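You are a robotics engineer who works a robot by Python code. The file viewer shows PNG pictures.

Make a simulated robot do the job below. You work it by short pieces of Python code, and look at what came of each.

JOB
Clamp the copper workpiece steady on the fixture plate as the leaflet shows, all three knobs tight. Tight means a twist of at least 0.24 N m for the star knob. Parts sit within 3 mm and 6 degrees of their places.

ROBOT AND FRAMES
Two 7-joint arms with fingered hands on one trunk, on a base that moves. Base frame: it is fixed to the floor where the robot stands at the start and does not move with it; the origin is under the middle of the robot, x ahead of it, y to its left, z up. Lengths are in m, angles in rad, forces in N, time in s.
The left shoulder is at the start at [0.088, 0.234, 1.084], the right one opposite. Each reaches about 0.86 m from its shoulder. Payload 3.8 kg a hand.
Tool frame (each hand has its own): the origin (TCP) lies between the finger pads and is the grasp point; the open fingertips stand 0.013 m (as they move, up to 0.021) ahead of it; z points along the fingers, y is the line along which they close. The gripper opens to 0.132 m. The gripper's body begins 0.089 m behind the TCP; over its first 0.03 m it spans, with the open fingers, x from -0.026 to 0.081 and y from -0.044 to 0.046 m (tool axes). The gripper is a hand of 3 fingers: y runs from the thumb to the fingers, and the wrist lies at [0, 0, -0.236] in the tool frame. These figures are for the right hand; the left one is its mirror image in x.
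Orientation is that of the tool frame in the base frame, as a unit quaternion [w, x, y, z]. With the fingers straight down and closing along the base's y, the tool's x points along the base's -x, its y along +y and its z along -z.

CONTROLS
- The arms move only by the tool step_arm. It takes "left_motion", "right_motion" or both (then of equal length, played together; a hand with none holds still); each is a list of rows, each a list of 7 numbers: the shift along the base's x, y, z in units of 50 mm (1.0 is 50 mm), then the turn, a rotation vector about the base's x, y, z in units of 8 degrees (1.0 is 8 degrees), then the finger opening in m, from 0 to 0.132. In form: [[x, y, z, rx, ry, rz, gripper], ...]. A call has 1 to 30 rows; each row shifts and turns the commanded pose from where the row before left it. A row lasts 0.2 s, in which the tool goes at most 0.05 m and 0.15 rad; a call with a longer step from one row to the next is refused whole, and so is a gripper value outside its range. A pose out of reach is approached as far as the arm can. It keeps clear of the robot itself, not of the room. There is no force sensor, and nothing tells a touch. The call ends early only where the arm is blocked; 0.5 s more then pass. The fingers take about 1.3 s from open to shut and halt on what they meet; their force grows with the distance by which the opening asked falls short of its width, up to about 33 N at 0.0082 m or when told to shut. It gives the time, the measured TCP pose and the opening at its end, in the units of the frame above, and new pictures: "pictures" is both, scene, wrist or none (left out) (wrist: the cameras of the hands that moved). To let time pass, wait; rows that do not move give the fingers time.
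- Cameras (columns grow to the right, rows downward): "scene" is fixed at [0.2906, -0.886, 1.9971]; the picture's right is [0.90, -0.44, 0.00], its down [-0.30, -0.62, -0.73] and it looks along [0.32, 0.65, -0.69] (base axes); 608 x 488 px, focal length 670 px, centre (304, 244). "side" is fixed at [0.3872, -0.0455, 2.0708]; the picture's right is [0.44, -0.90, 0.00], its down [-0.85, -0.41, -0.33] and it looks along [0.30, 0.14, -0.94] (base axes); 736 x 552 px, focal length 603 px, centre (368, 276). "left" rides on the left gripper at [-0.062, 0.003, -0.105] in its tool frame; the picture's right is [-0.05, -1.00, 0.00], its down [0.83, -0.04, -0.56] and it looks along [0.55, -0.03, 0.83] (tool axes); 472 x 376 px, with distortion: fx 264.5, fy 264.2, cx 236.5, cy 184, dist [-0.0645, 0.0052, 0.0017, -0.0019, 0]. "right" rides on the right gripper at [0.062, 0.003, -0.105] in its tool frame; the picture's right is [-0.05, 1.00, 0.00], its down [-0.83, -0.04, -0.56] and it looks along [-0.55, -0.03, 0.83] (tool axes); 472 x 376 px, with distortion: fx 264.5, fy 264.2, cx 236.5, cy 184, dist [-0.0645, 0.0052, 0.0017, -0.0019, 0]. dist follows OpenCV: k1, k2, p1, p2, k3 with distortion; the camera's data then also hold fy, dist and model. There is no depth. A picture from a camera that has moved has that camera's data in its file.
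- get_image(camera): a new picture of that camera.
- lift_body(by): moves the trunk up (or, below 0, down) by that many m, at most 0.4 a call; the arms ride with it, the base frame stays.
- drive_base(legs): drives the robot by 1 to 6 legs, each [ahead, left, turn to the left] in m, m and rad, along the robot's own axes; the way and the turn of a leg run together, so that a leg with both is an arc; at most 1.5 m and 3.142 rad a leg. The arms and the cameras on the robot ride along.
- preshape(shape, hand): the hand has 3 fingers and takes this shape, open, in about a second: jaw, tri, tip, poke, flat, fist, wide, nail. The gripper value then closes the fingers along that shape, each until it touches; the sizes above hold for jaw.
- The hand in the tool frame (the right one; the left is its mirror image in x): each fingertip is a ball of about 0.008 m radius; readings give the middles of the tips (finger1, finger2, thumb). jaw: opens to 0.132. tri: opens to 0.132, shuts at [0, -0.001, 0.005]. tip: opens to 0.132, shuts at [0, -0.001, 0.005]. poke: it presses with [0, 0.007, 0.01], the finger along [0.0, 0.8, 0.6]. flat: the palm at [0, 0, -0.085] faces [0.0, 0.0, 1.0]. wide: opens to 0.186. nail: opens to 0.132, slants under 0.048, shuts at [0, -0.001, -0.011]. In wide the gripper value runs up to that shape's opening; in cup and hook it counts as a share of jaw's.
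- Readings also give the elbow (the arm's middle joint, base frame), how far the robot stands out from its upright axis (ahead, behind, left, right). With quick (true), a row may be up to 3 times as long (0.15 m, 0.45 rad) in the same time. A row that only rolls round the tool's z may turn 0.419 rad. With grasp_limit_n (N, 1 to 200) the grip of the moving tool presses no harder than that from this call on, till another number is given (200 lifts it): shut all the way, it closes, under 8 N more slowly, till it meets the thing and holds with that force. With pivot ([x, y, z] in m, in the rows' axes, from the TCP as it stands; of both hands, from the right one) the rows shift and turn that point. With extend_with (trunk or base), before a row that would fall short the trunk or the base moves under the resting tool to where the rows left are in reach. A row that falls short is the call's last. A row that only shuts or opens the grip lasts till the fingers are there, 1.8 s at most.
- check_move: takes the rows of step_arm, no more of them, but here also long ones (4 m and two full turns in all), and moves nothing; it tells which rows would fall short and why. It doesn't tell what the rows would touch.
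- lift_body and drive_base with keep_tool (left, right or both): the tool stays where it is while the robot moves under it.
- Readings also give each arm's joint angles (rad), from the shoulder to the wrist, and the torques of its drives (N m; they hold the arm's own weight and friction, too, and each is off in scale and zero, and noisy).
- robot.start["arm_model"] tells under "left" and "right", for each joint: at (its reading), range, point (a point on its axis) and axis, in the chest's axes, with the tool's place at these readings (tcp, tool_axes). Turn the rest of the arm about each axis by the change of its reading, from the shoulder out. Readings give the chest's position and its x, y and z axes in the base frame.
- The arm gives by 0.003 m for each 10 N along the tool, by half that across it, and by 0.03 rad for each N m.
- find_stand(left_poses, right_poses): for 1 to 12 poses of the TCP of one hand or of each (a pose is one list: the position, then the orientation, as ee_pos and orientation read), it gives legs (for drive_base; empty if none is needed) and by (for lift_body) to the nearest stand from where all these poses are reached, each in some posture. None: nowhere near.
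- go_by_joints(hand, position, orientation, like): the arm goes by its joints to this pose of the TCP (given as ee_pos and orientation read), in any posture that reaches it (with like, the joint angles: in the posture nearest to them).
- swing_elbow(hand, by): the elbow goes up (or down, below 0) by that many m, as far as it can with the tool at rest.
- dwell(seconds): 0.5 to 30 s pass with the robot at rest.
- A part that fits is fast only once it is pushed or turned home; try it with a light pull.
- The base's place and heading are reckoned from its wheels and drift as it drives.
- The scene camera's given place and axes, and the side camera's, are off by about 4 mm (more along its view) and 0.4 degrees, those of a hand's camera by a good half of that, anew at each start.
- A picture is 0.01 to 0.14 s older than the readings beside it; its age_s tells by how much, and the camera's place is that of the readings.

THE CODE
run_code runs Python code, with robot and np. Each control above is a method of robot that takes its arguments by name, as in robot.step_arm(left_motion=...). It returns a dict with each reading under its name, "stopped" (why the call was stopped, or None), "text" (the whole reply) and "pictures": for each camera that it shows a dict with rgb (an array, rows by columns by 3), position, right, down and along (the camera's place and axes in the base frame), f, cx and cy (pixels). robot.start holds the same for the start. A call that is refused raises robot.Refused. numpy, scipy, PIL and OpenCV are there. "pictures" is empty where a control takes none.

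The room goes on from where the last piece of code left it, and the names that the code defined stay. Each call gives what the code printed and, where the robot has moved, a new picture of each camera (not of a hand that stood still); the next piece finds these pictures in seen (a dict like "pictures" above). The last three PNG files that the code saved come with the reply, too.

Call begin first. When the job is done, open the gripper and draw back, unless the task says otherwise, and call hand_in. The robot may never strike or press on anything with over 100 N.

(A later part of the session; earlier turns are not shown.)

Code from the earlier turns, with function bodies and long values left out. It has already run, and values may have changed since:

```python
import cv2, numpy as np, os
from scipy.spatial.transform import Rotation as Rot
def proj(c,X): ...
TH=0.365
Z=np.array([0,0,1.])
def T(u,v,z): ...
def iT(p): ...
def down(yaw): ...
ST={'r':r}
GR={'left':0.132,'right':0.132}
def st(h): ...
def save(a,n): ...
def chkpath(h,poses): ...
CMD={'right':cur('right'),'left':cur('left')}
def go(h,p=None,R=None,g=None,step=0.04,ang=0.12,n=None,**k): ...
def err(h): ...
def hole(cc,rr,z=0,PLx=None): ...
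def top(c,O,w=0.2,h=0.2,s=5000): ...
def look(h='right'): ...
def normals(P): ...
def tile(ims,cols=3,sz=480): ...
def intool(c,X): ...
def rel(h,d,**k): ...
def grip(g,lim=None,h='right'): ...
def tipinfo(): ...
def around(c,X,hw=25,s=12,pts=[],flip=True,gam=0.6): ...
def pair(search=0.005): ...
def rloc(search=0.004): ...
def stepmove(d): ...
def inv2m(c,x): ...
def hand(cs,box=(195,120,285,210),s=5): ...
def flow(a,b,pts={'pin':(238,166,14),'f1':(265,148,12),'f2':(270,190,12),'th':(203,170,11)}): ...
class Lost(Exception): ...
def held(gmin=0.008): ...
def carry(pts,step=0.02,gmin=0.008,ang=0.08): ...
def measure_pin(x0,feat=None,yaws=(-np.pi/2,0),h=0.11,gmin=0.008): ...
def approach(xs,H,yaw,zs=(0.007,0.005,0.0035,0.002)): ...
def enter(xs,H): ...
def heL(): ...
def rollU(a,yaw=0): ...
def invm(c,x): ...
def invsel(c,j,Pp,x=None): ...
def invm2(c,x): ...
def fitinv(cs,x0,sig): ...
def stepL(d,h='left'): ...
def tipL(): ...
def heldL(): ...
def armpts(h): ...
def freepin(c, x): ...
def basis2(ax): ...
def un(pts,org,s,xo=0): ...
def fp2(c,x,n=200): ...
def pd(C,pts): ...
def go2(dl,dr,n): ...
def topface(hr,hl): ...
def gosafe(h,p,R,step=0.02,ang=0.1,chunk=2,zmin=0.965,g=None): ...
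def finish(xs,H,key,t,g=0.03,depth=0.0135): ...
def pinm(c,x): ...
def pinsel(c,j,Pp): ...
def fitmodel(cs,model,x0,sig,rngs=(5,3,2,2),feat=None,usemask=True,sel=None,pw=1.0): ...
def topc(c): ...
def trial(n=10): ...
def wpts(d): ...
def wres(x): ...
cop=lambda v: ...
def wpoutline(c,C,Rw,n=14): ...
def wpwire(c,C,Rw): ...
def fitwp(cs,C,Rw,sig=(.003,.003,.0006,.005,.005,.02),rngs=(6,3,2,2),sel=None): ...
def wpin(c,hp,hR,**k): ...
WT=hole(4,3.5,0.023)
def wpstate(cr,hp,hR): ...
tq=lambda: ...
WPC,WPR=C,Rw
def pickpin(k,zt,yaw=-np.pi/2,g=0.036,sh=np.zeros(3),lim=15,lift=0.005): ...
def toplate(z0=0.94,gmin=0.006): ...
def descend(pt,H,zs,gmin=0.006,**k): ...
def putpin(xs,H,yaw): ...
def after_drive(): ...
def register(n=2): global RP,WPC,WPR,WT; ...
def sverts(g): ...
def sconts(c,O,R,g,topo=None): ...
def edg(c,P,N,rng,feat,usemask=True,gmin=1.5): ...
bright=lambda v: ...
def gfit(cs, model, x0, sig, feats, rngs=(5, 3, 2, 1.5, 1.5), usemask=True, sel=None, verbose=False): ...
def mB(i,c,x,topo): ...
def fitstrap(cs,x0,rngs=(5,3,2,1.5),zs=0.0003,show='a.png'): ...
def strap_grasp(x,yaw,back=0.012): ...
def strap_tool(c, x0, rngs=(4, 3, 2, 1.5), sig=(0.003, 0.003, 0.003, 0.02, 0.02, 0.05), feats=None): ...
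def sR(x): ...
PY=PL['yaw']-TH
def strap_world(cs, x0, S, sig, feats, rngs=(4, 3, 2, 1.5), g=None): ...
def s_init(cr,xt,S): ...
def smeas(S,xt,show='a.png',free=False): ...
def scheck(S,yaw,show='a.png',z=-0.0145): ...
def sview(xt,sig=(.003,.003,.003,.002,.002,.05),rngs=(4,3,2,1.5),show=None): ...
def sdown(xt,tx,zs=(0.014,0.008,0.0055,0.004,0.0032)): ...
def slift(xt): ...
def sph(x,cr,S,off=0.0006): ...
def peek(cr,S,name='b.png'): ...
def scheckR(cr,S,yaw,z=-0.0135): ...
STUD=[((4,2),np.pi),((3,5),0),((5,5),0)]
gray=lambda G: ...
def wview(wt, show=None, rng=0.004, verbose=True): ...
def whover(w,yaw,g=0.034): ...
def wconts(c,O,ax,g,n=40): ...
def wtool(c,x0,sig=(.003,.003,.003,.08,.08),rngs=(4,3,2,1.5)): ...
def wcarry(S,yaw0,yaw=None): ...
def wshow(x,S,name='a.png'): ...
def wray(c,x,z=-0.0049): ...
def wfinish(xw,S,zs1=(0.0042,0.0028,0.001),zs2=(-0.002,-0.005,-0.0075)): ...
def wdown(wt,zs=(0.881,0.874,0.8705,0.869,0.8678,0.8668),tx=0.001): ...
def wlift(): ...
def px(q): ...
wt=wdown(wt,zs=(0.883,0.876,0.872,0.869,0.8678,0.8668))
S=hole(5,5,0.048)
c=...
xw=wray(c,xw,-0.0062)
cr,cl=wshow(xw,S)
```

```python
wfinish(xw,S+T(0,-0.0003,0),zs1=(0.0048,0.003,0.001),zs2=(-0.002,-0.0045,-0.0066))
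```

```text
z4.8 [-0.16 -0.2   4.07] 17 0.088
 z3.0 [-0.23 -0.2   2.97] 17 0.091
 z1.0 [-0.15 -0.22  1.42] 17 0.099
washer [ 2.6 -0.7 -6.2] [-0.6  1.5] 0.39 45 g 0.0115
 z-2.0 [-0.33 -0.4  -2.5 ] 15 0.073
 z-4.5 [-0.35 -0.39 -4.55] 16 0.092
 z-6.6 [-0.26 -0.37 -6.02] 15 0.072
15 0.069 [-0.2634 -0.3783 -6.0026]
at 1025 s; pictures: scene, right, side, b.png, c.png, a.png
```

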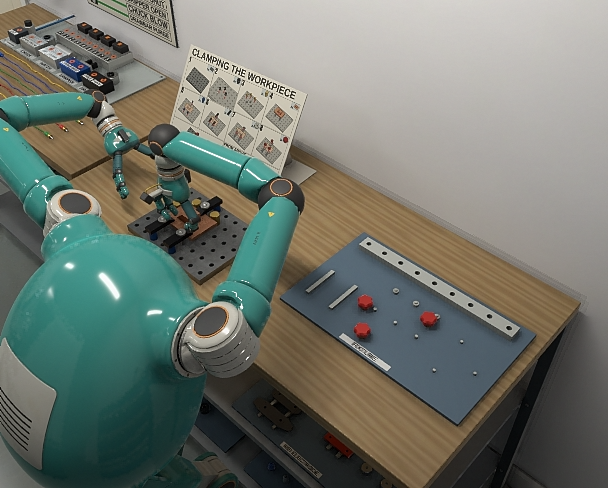

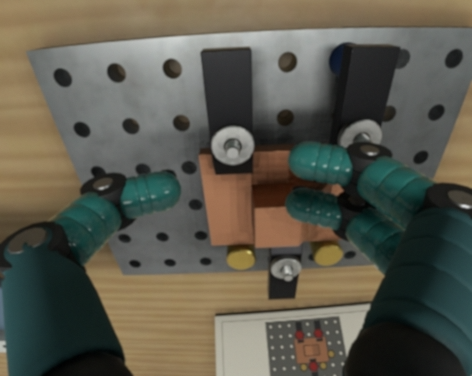

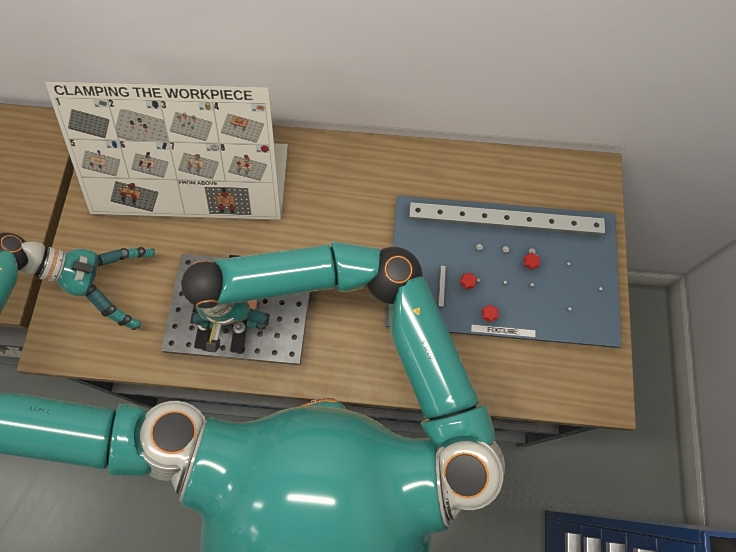

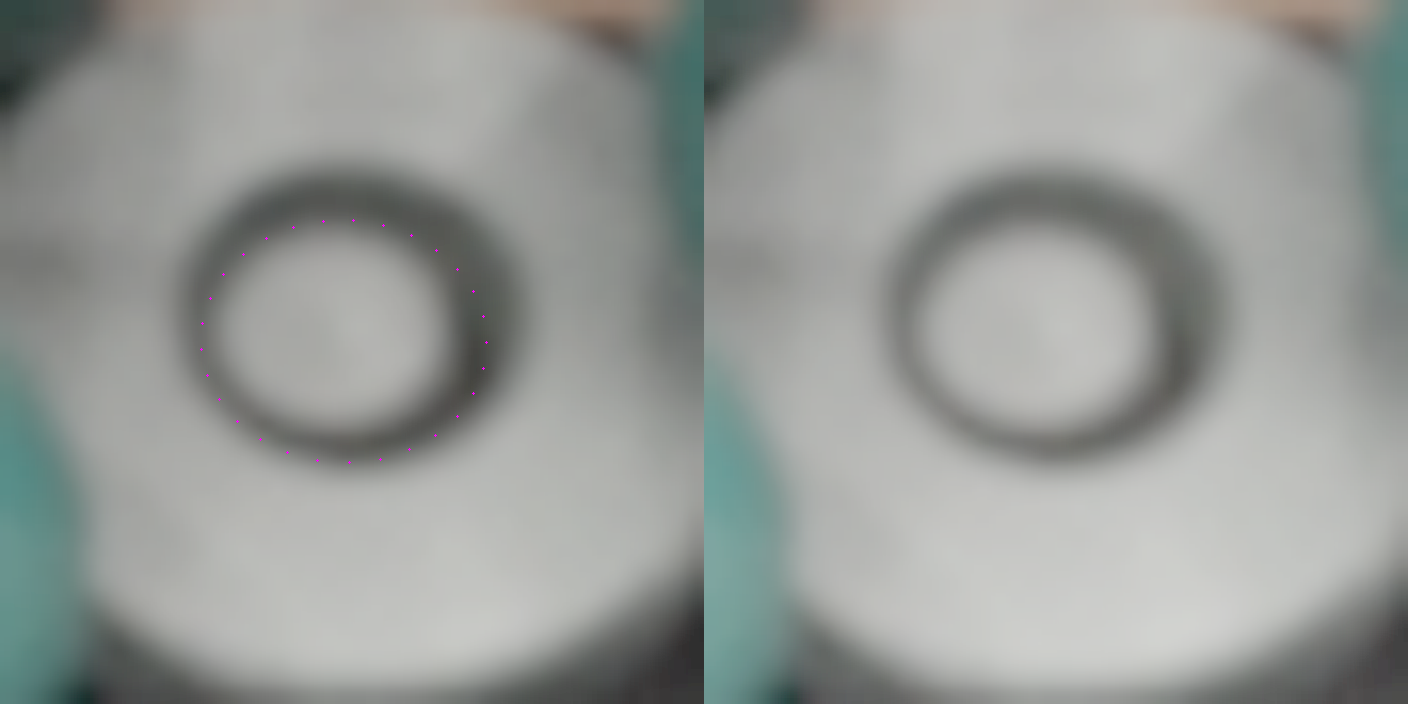

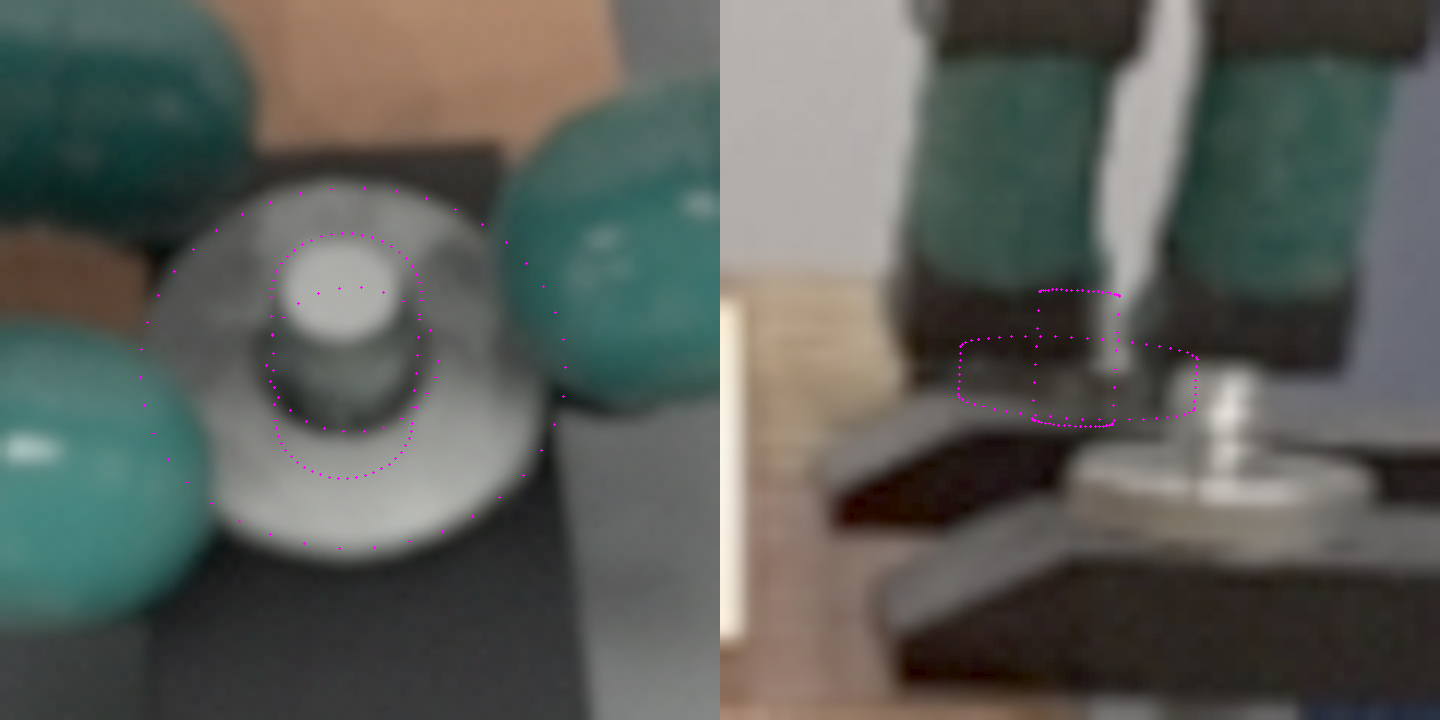

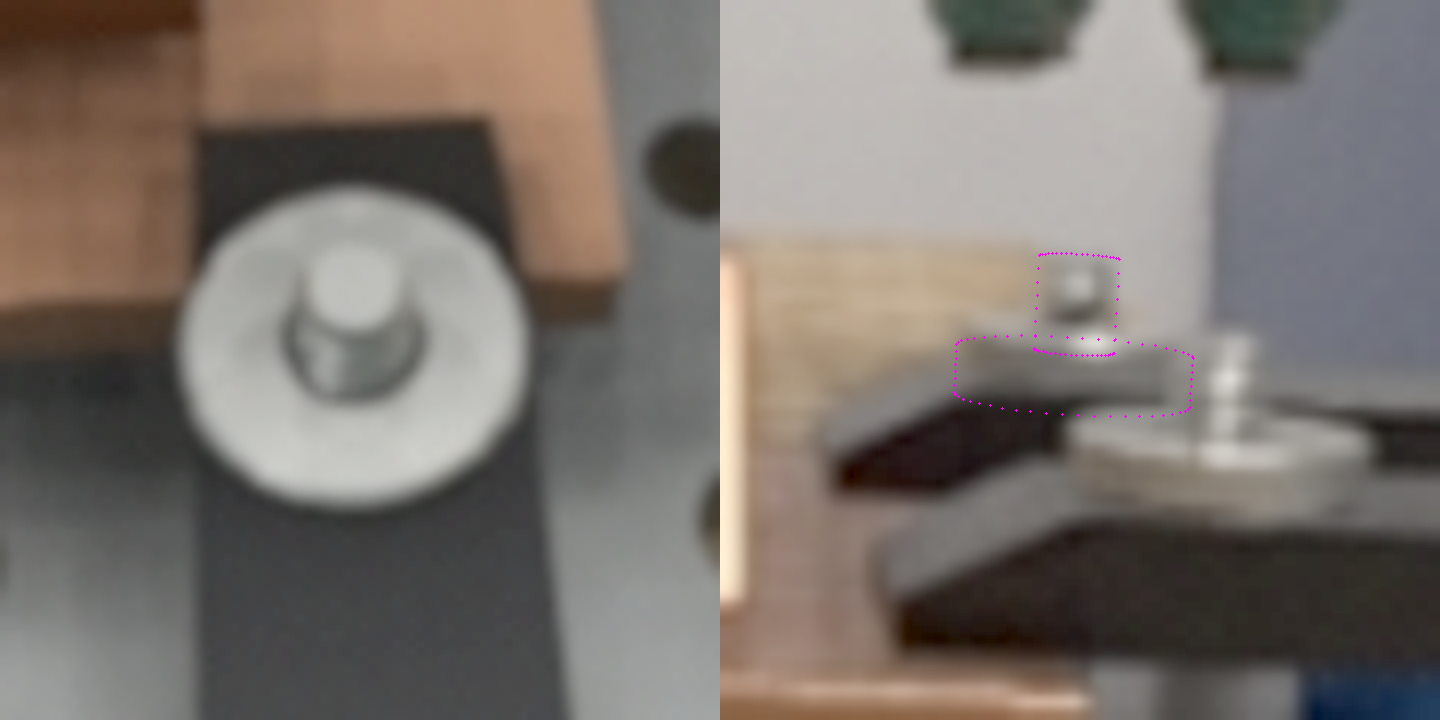

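```python
go('right',hole(4.5,4,0.13),down(PY));robot.dwell(seconds=1.0)
ST['r']=robot.preshape(shape='jaw',hand='right');GR['right']=0.132;print(err('right'))
print(iT(WPC),iT(WT))
cr=rloc();Ps=[scheckR(cr,hole(*k,0.048),y)[1] for k,y in STUD]
save(around(cr,hole(4,3.8,0.03),130,4,np.vstack(Ps)),'a.png')
```

```text
(array([ 0.2, -1.8, -0.4]), array([-0.13, -0.09,  0.1 ]))
[0.6774 0.1312 0.9003] [0.6768 0.1307 0.9005]
strap [  0.44  -0.16 -13.59] [ -0.01  -0.   178.76] 0.32 57 23
strap [  0.17   0.49 -13.54] [ 0.   -0.   -0.55] 0.16 87 23
strap [ -0.77  -0.72 -13.63] [-0.02  0.   -0.56] 0.11 94 23
at 1028 s; pictures: scene, right, side, a.png
```

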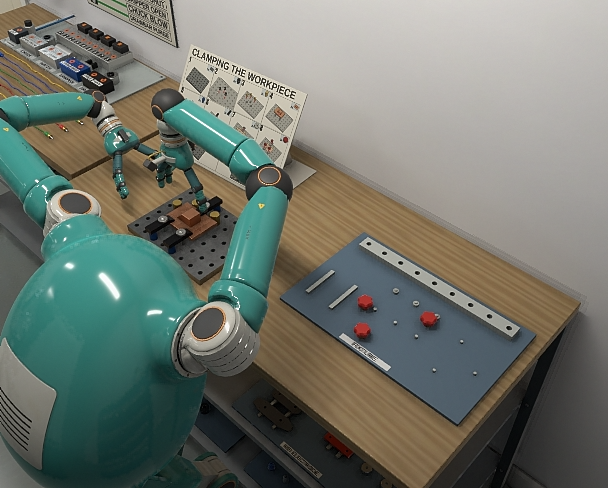

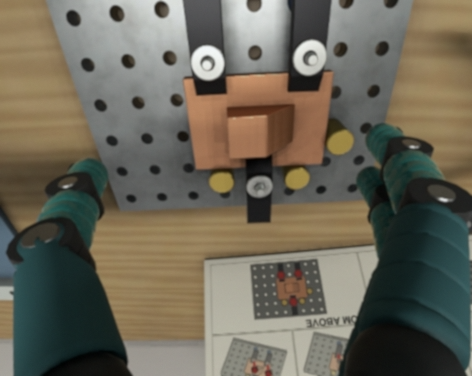

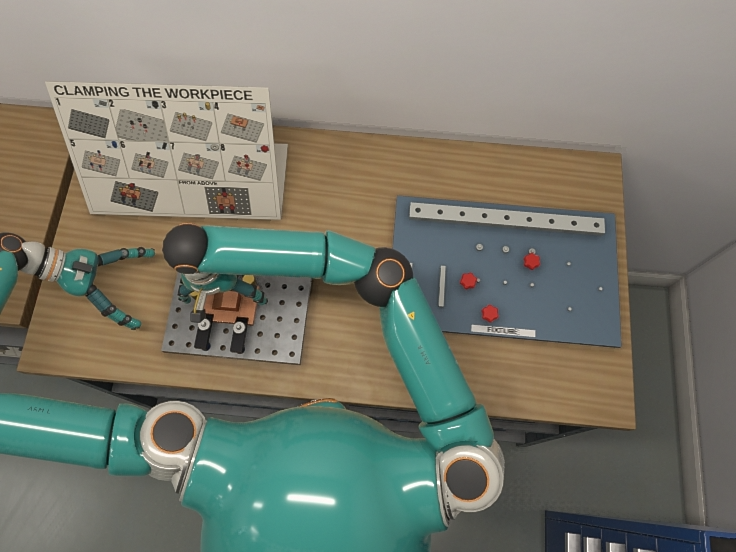

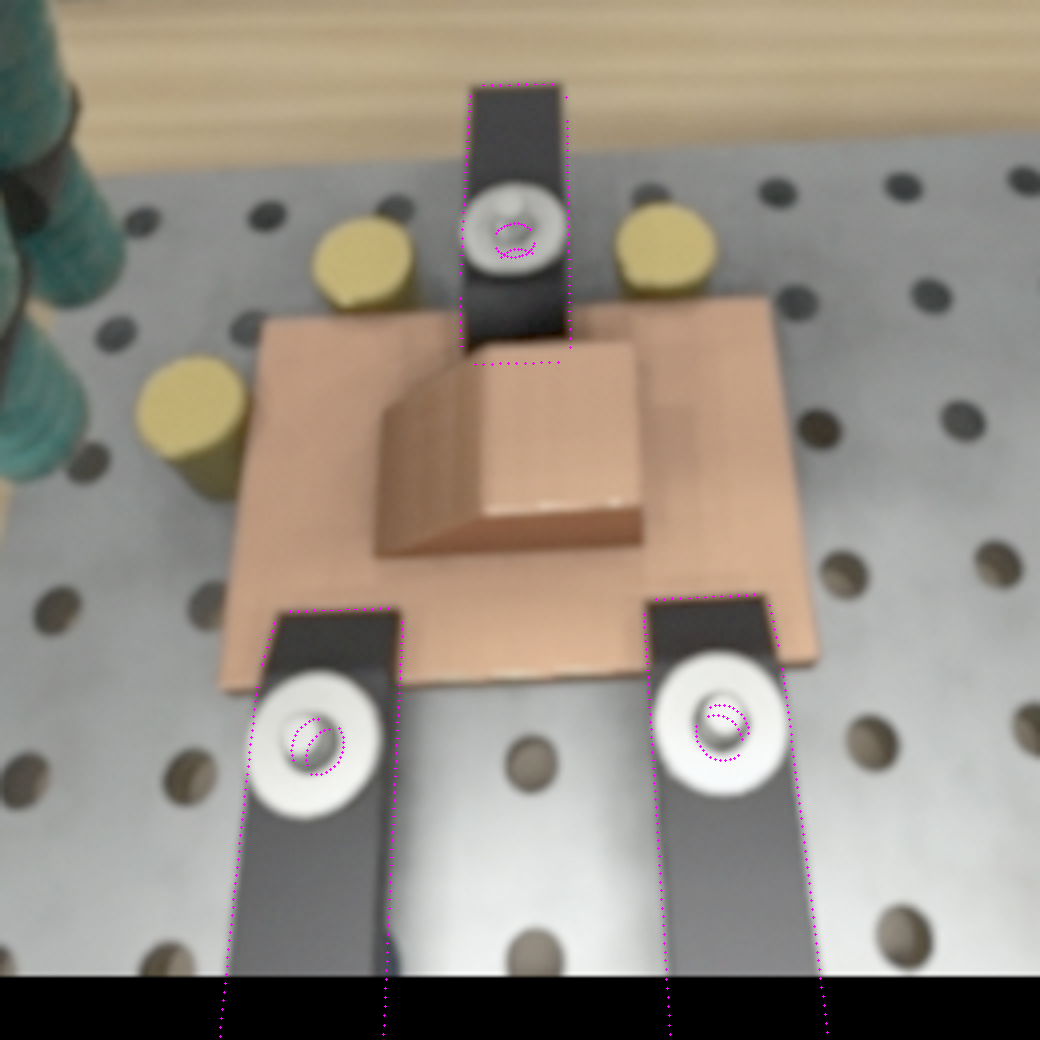

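```python
C1,R1=fitwp([cr],WPC,WPR,rngs=(3,2,2));print(iT(C1-WT)*1e3)
save(around(cr,hole(4,3.5,0.03),100,5,wpwire(cr,C1,R1)),'b.png')
go('right',T(0.70,-0.1,1.0),down(0),g=0.08);go('right',T(0.70,-0.38,0.96),down(0))
cK=[]
for p,y in ((T(0.70,-0.40,0.935),0.0),(T(0.70,-0.42,0.935),-1.4),(T(0.69,-0.41,0.935),-2.6)):
    t=chkpath('right',[(p,down(y))]);print(t)
    if 'fall short' in t: continue
    go('right',p,down(y));robot.dwell(seconds=0.5);cK.append(look('right'));st('right')
save(tile([top(c,T(0.701,-0.399,0.891),0.07,0.07,8000) for c in cK],3,560),'a.png')
```

```text
wp shift [ 0.12  0.1  -0.16] [-0.08 -0.18 -0.15] 0.19 48
[ 0.7178  0.5949 -0.3207]
every row is in reach
right uvz [ 0.6995 -0.4016  0.9354] rot [0.02 0.11 0.4 ] g 0.0804 q [1.695, 1.698, -0.958, 2.211, 1.866, -1.618, -0.613]
every row is in reach
right uvz [ 0.7003 -0.4234  0.9354] rot [  0.14   0.1  -80.09] g 0.0804 q [1.66, 1.761, -0.953, 2.192, 1.873, -1.597, 0.707]
every row is in reach
right uvz [ 0.6889 -0.4126  0.9348] rot [   0.18    0.12 -148.6 ] g 0.0804 q [1.716, 1.768, -1.004, 2.243, 1.88, -1.581, 1.953]
at 1039 s; pictures: scene, right, side, b.png, a.png
```

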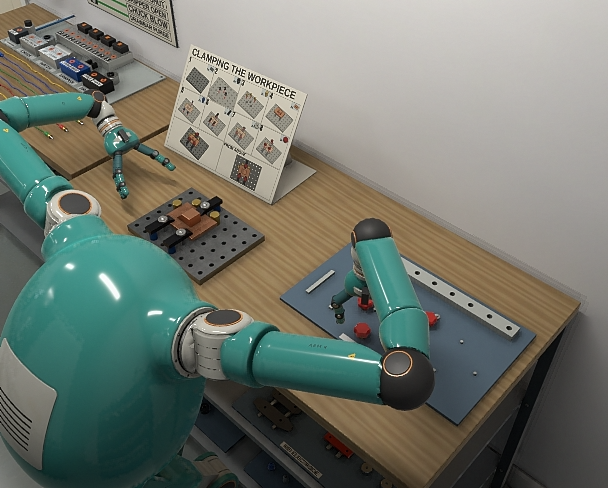

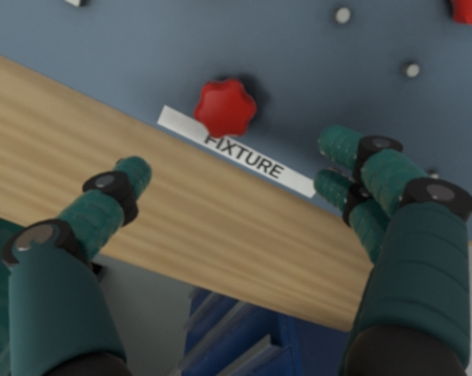

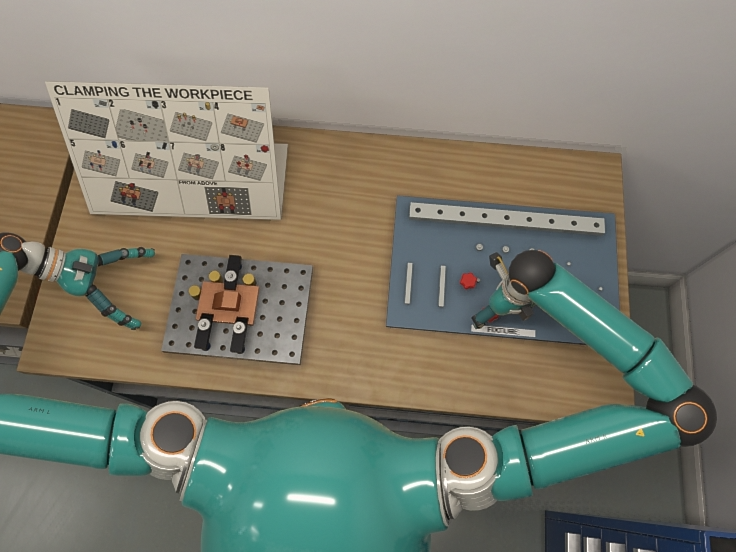

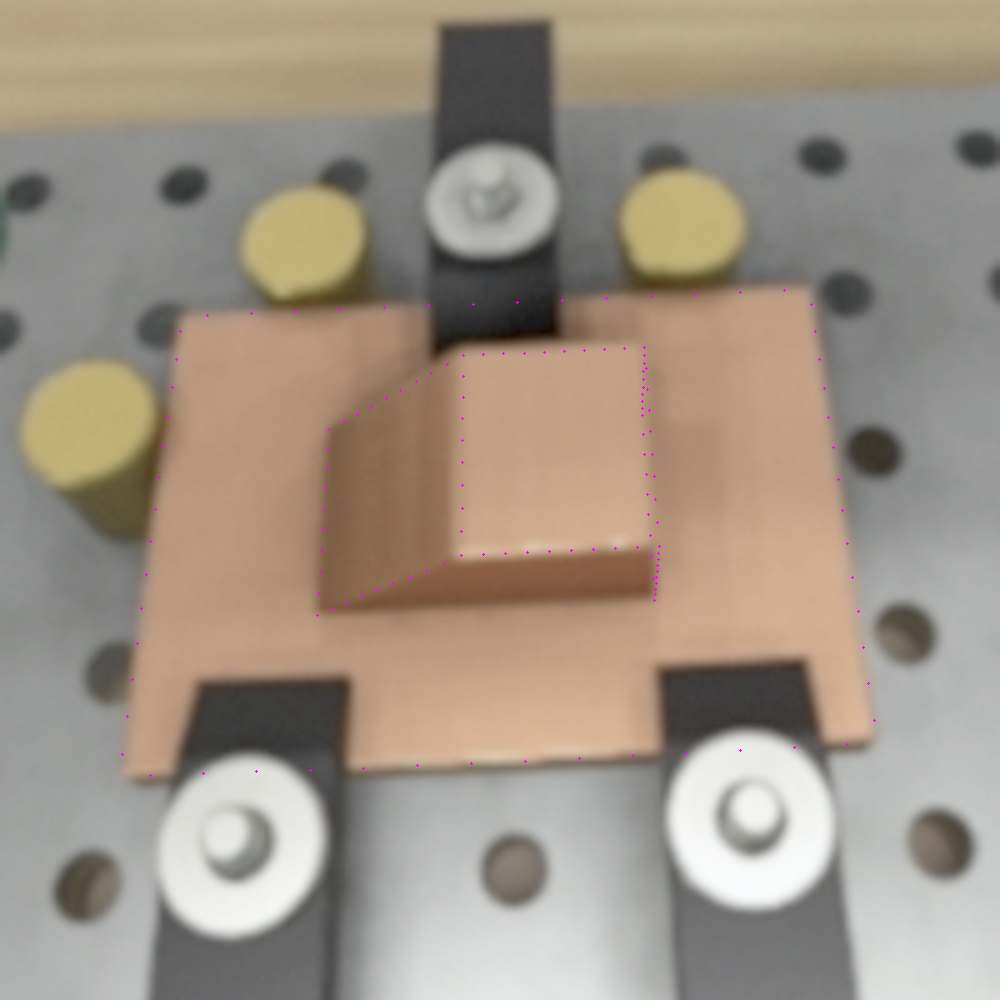

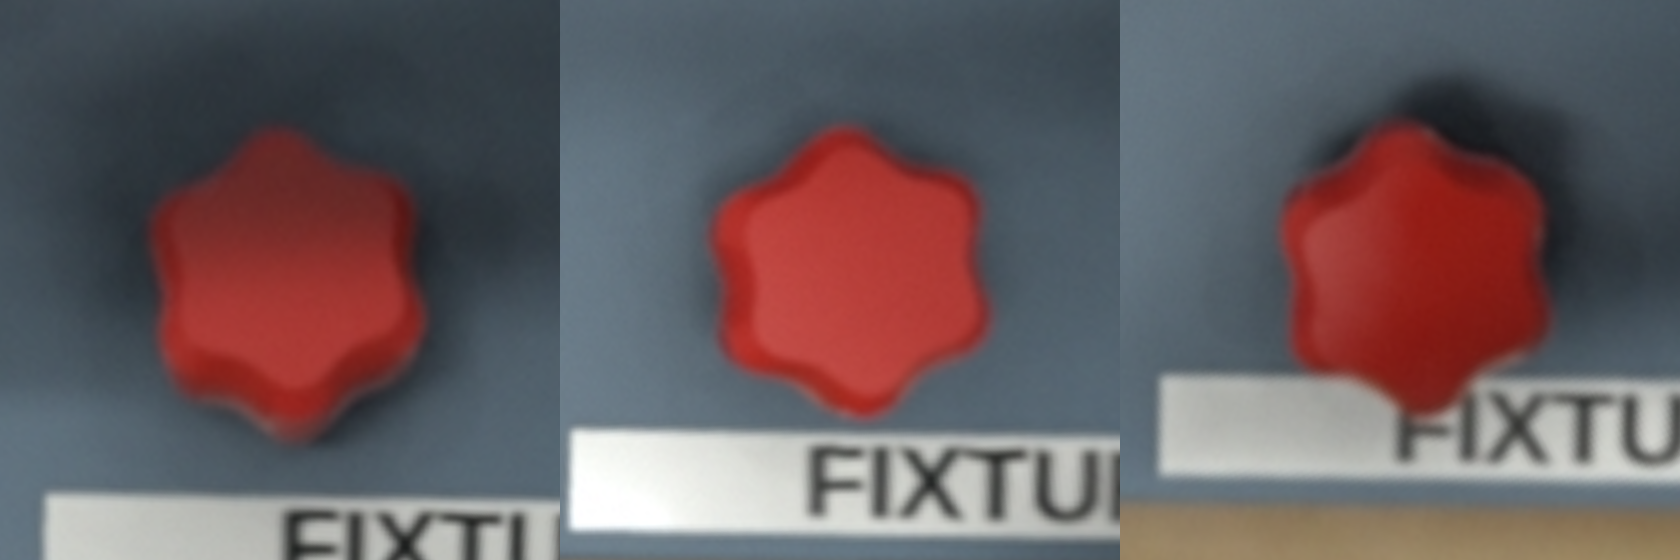

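```python
KG=dict(r0=0.0168,a=0.0016,a2=0.0,s=0.87,h1=0.003,h2=0.009)
KK=list(KG)
red=lambda v:v[...,0]-(v[...,1]+v[...,2])/2
def ksec(g,sc,z,n=120):
    th=np.linspace(0,2*np.pi,n,endpoint=False);r=(g['r0']+g['a']*np.cos(6*th)+g['a2']*np.cos(12*th))*sc
    return np.c_[r*np.cos(th),r*np.sin(th),z+0*th]
def kconts(c,O,R,g,n=96):
    m=proj(c,O+R.apply([0,0,-0.004]))[0];al=np.linspace(-np.pi,np.pi,n,endpoint=False);rad=np.zeros(n)
    for sc,z in ((g['s'],0),(1,-g['h1']),(1,-(g['h1']+g['h2'])/2),(1,-g['h2'])):
        P=proj(c,O+R.apply(ksec(g,sc,z)))-m
        rad=np.maximum(rad,np.interp(al,np.arctan2(P[:,1],P[:,0]),np.hypot(*P.T),period=2*np.pi))
    P=m+rad[:,None]*np.c_[np.cos(al),np.sin(al)]
    Pt=proj(c,O+R.apply(ksec(g,g['s'],0,72)))
    return [(P,normals(P)),(Pt,normals(Pt))]
def mK(i,c,x,topo):
    g=dict(zip(KK,x[4:10]));return kconts(c,T(*x[:3])+x[10+3*i:13+3*i],Rot.from_euler('z',TH+x[3]),g),None
x0=[0.702,-0.400,0.892,0.06]+[KG[k] for k in KK]+[0]*9
xK,e,n=gfit(cK,mK,x0,[.003,.003,.003,.1,.002,.001,.0005,.05,.002,.003]+[.0006]*9,[red,''],rngs=(5,3,2,1.5),usemask=False,verbose=True)
xK,e,n=gfit(cK,mK,xK,[.003,.003,.003,.1,.002,.001,.0005,.05,.002,.003]+[.0006]*9,lambda i,j:red if j==0 else (bright if i==1 else ''),rngs=(2,1.5,1.5),usemask=False,verbose=True)
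print(xK[:4],dict(zip(KK,xK[4:10].round(4))),(xK[10:]*1e3).round(1),e,n)
save(tile([around(c,T(*xK[:3]),45,6,np.vstack([P for P,N in mK(i,c,xK,None)[0]]),gam=0.7) for i,c in enumerate(cK)],3,540),'a.png')
```

```text
[(87, -0.04), (93, -0.01), (92, 0.08)]
[(86, -0.01), (96, 0.02), (72, -0.0), (91, 0.03)]
[ 0.7016 -0.4006  0.8938  0.0942] {'r0': np.float64(0.0167), 'a': np.float64(0.0014), 'a2': np.float64(0.0), 's': np.float64(0.8369), 'h1': np.float64(0.0034), 'h2': np.float64(0.0076)} [-0.4  0.6  0.9  0.3 -0.   0.3  0.1 -0.6 -1.1] 0.1391097214431247 345
at 1039 s; pictures: a.png
```

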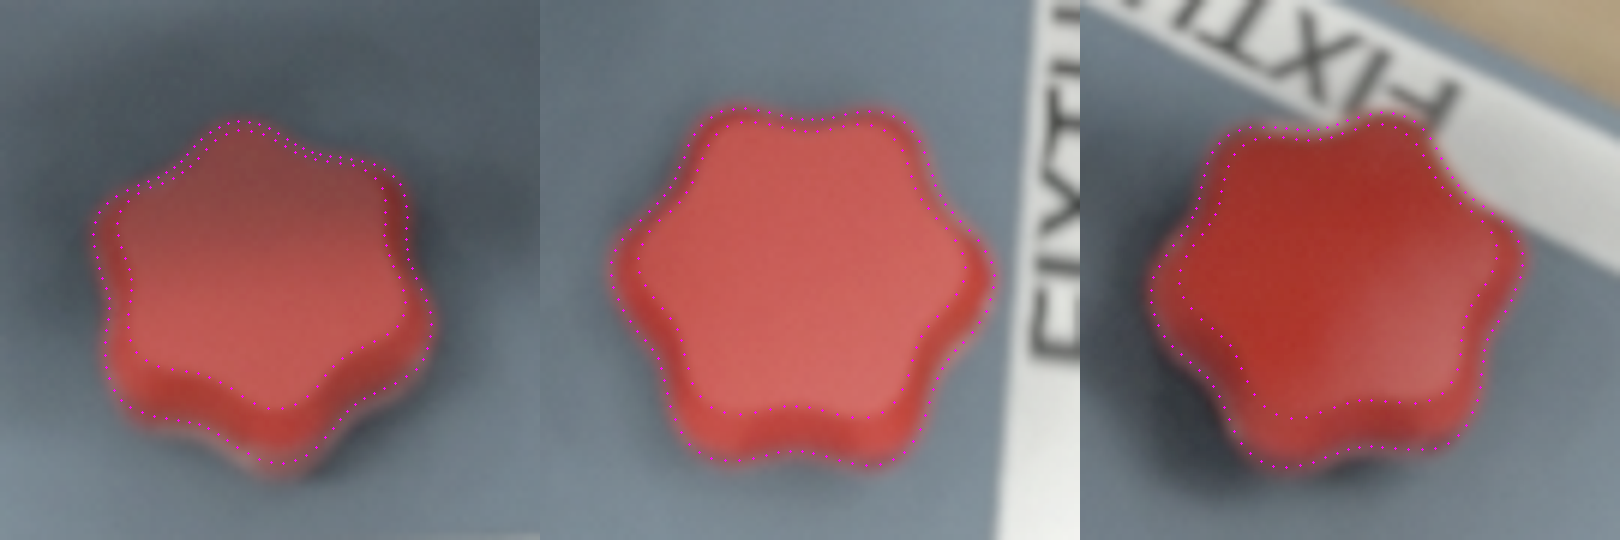

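```python
KG=dict(zip(KK,xK[4:10]))
def kR(x): return Rot.from_rotvec([x[3],x[4],0])*Rot.from_euler('z',x[5])*Rot.from_euler('x',np.pi)
def ktool(c,x0,sig=(.003,.003,.002,.002,.002,.1),rngs=(4,3,2,1.5),usemask=True,verbose=True):
    def m(i,c,x,topo): return kconts(c,c['tp']+c['tR'].apply(x[:3]),c['tR']*kR(x),KG),None
    x,e,n=gfit([c],m,x0,sig,[red,''],rngs=rngs,usemask=usemask)
    if verbose: print('knob',(x[:3]*1e3).round(1),np.degrees(x[3:]).round(1),round(e,2),n,'g',ST['r']['right_gripper_width'],'z',round(CMD['right'][0][2],4))
    return x,np.vstack([P for P,N in m(0,c,x,None)[0]])
def kview(x0,show='a.png',**k):
    c=look('right');x,P=ktool(c,x0,**k)
    if show: save(around(c,c['tp']+c['tR'].apply(x[:3]),90,5,P,gam=0.7),show)
    return x
def khover(xk,yaw,z=0.92,g=0.042):
    R=down(yaw);p=T(xk[0],xk[1],0)-R.apply([0.0004,0.0025,0])
    t=chkpath('right',[(p+0.94*Z,R),(p+0.89*Z,R)]);print(t)
    if 'fall short' in t: raise Lost('reach')
    go('right',p+0.94*Z,R,g=g);go('right',p+z*Z,step=0.01);robot.dwell(seconds=0.5)
    return kview(np.array([0.0004,0.0025,z-0.893,0,0,np.pi/2]),rngs=(6,4,3,2,1.5))
go('right',T(0.70,-0.40,0.945),down(-1.0))
xk=khover(xK,xK[3]+np.pi/6)
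```

```text
every row is in reach
knob [-0.6  5.5 22.7] [ 0.  -0.  90.7] 0.27 87 g 0.0417 z 0.92
at 1046 s; pictures: scene, right, side, a.png
```

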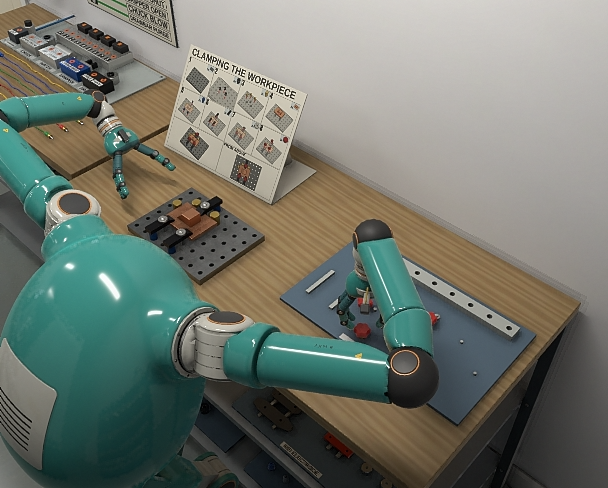

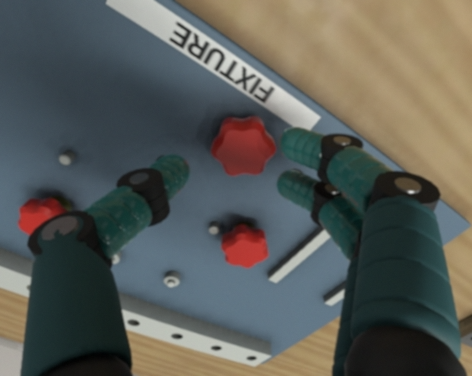

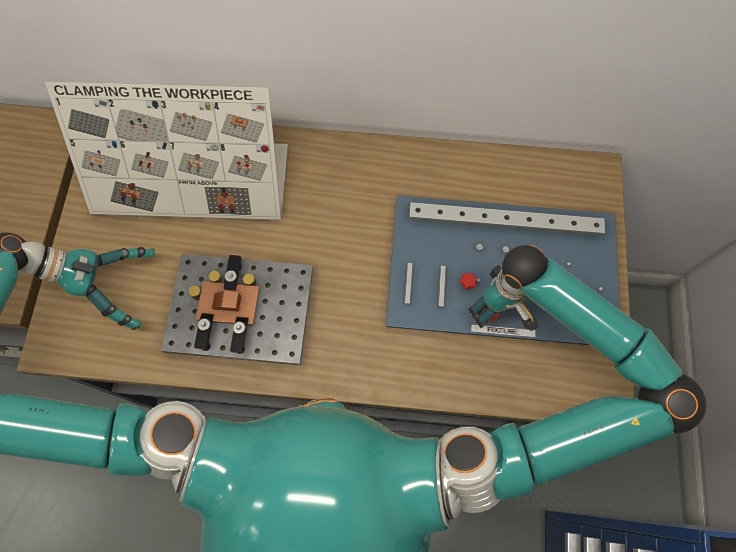

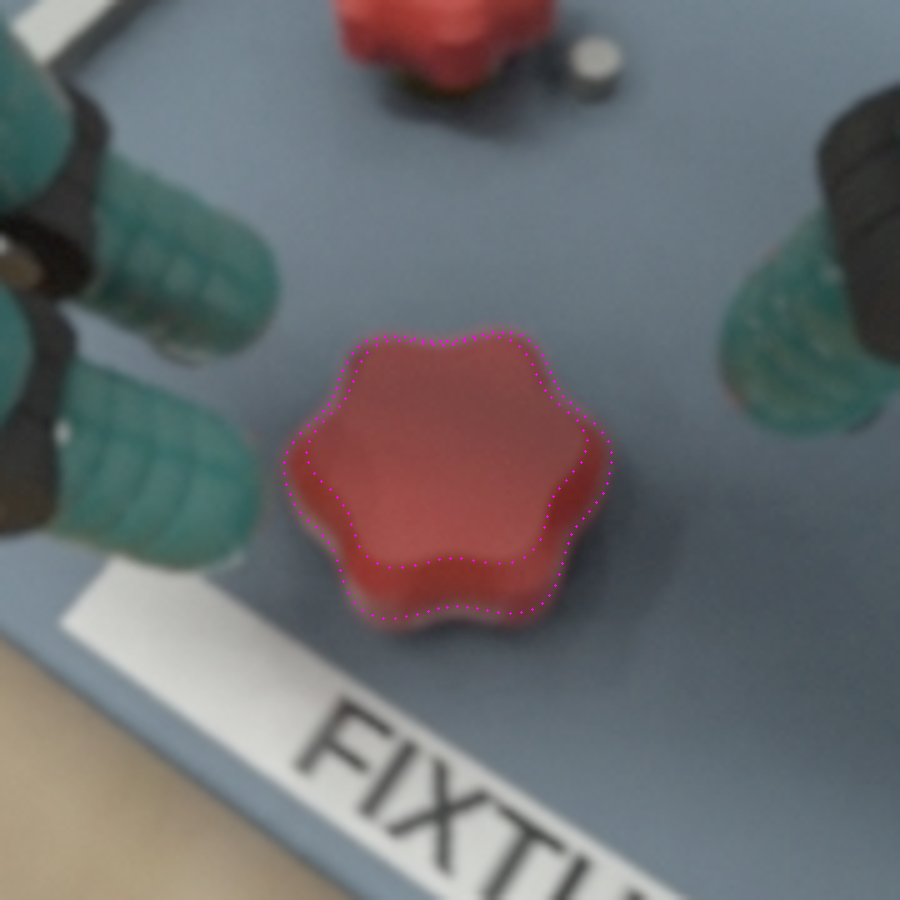

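```python
KG['r0']=0.0171;KG['h2']=0.009
def kdown(xk,ztop=0.8928,zs=(0.908,0.899,0.8922)):
    xk=xk.copy();c=look('right');o=intool(c,np.array(c['position']));z=CMD['right'][0][2]-ztop
    xk[:3]=o+(xk[:3]-o)*(z-o[2])/(xk[2]-o[2]);xk=kview(xk,sig=(.003,.003,.0001,.002,.002,.1))
    for z in zs:
        d=np.array([(xk[0]-0.0004)*0.9,(xk[1]-0.0025)*0.9,CMD['right'][0][2]-z])
        stepmove(CMD['right'][1].apply(d));xk[:3]-=d;xk=kview(xk,sig=(.003,.003,.0001,.002,.002,.1))
    return xk
xk=kdown(xk);kview(xk,sig=(.003,.003,.004,.002,.002,.1),show=None)
```

```text
knob [-3.1  5.6 27.2] [-0.  -0.1 90.4] 0.17 93 g 0.0417 z 0.92
knob [ 0.2  3.2 15.1] [ 0.  -0.1 90.3] 0.25 92 g 0.0417 z 0.908
knob [-0.1  2.2  6. ] [ 0.  -0.2 90.2] 0.3 86 g 0.0417 z 0.899
knob [ 0.3  2.2 -0.9] [ 0.  -0.2 90.1] 0.27 84 g 0.0417 z 0.8922
knob [ 1.5  2.3 -2.6] [ 0.  -0.2 90.4] 0.24 80 g 0.0417 z 0.8922
at 1050 s; pictures: scene, right, side, a.png
```

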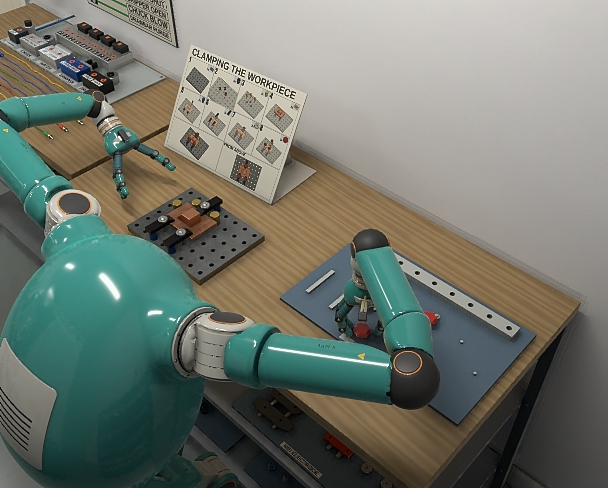

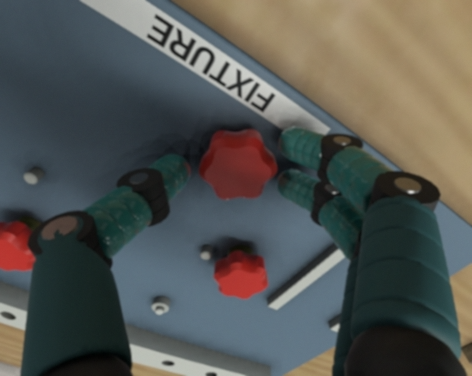

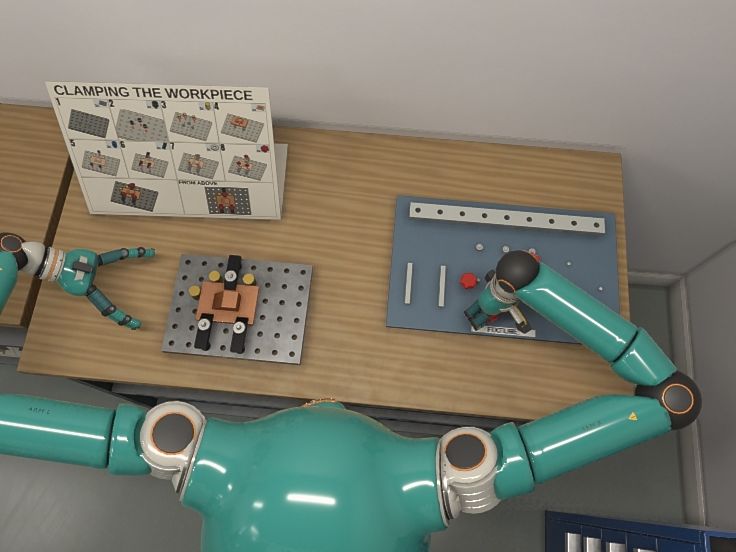

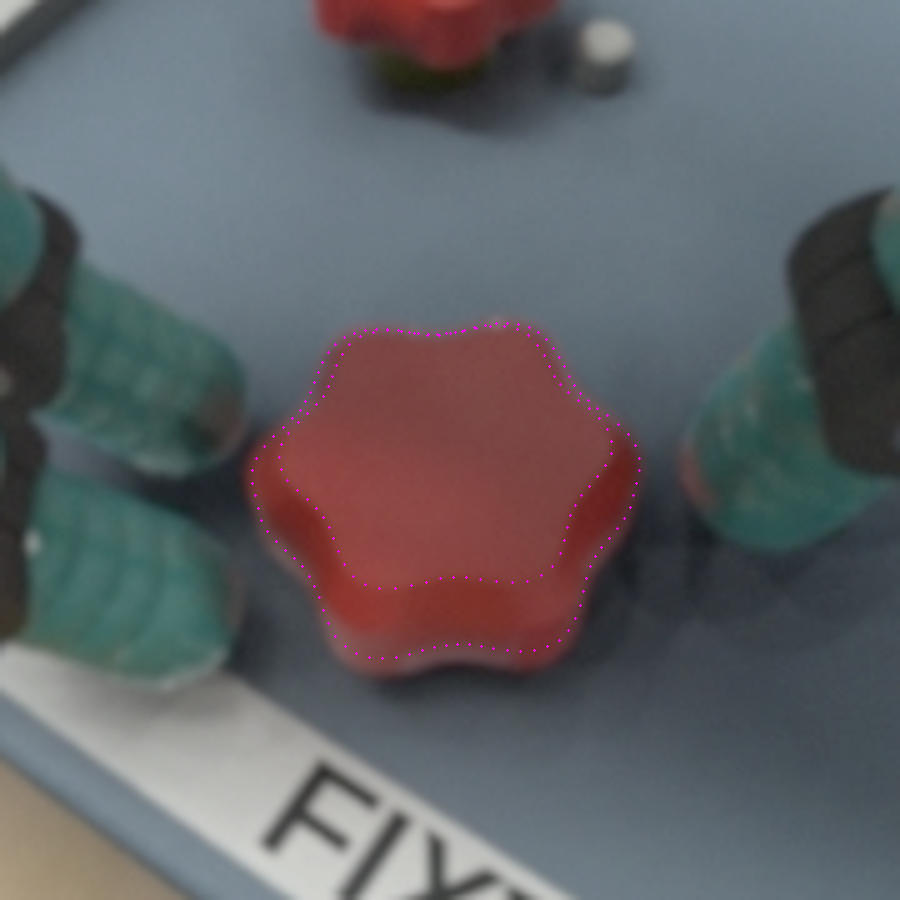

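```python
KG['h2']=0.0125
stepmove(-0.0015*Z);xk[2]-=0.0015
grip(0.0,16);robot.dwell(seconds=0.5);tipinfo()
xk=kview(xk,sig=(.003,.003,.0005,.02,.02,.1),show='b.png')
rel('right',0.004*Z,step=0.002);rel('right',0.016*Z,step=0.004);robot.dwell(seconds=0.5);tipinfo()
xk=kview(xk,sig=(.003,.003,.0005,.02,.02,.1))
```

```text
g 0.0278 tips [[12.2, 21.4, 5.4], [-11.4, 19.3, 4.6], [0.4, -21.1, 2.3]] err (array([-0.2, -3.8, -1.1]), array([-0.13,  0.1 ,  0.15]))
knob [ 1.1  2.3 -3.5] [ 0.7 -2.  90.1] 0.19 77 g 0.0278 z 0.8907
g 0.028 tips [[12.2, 21.4, 5.4], [-11.4, 19.3, 4.6], [0.4, -21.1, 2.3]] err (array([-1.4, -3.2, -1. ]), array([-0.13,  0.1 ,  0.15]))
knob [ 1.2  2.3 -3.5] [ 0.3 -2.6 90. ] 0.16 74 g 0.028 z 0.9107
at 1056 s; pictures: scene, right, side, b.png, a.png
```

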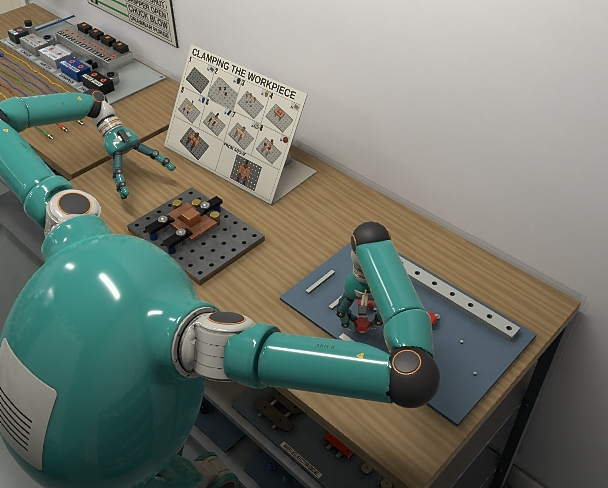

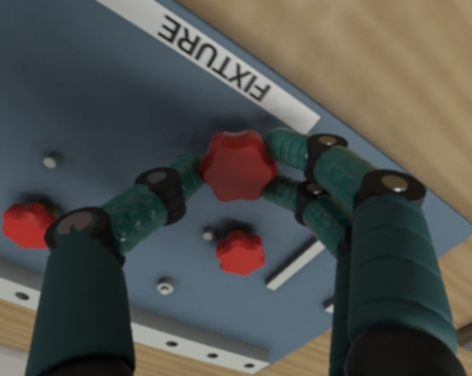

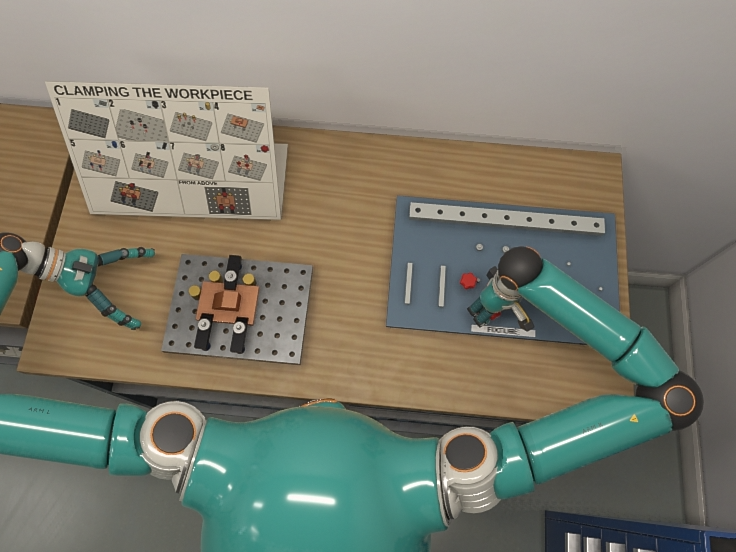

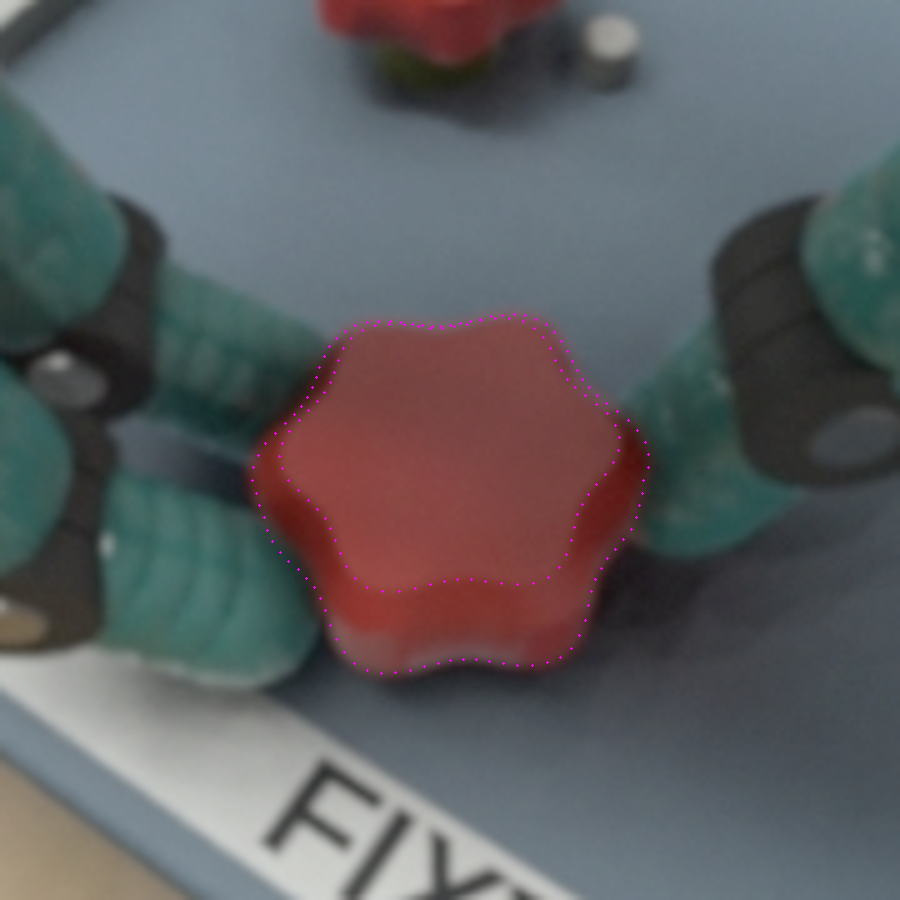

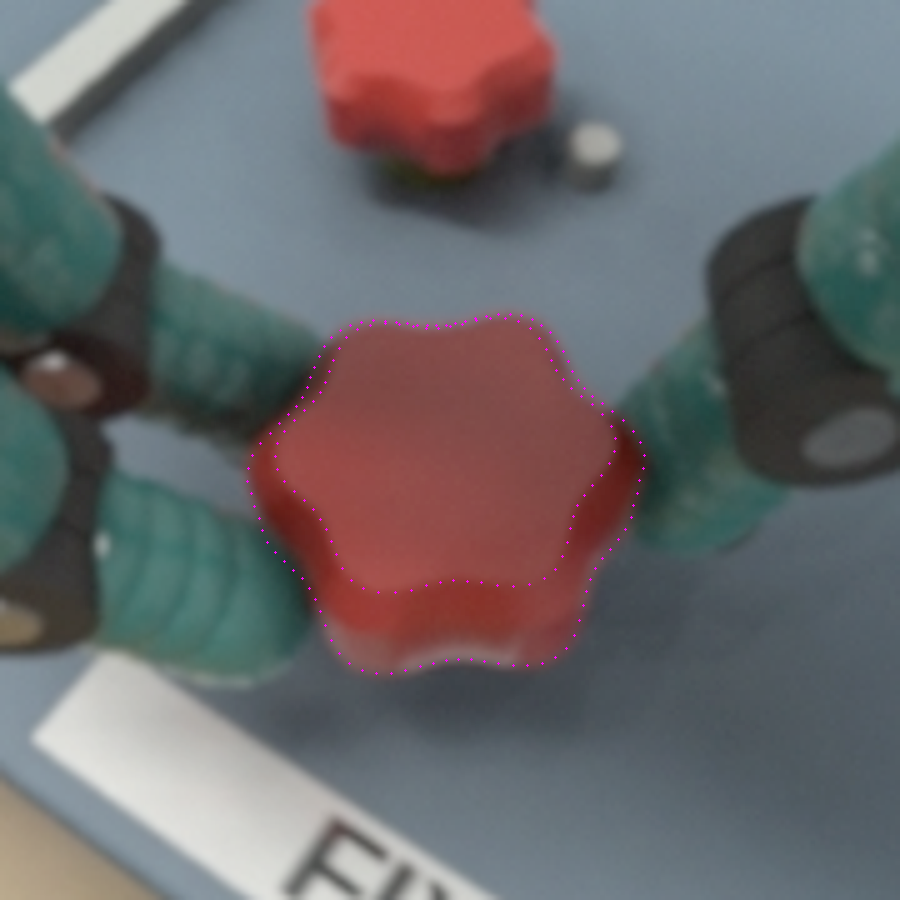

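```python
def kcarry(yaw0):
    p=iT(CMD['right'][0])
    pts=[(T(p[0],p[1],0.93),down(yaw0)),(T((p[0]+0.72)/2,-0.25,0.93),down(yaw0*0.5)),(T(0.72,-0.1,0.935),down(0)),(T(0.70,-0.03,0.975),down(0)),(hole(3.5,3.5,0.115),down(-np.pi/2))]
    t=chkpath('right',pts);print(t)
    if 'fall short' in t: raise Lost('reach')
    carry(pts,gmin=0.02)
def kviews(yaws=(-np.pi/2,0,np.pi/2)):
    vs=[]
    for y in yaws:
        carry([(hole(3.5,3.5,0.115),down(y))],gmin=0.02,ang=0.1);robot.dwell(seconds=0.5);vs.append(pair());print(len(vs[-1]['cr']['det']),round(vs[-1]['cr']['e'],3))
    return vs
kcarry(xK[3]+np.pi/6)
vs=kviews()
save(tile([around(c,c['tp']+c['tR'].apply([0.001,0.002,0.010]),30,10,[]) for c in vs],3,600),'a.png')
```

```text
every row is in reach
 g 0.028 g 0.0268 g 0.0268 g 0.0271 g 0.0263
 g 0.0263
13 0.044
 g 0.0256
16 0.062
 g 0.0259
5 0.051
at 1075 s; pictures: scene, right, side, a.png
```

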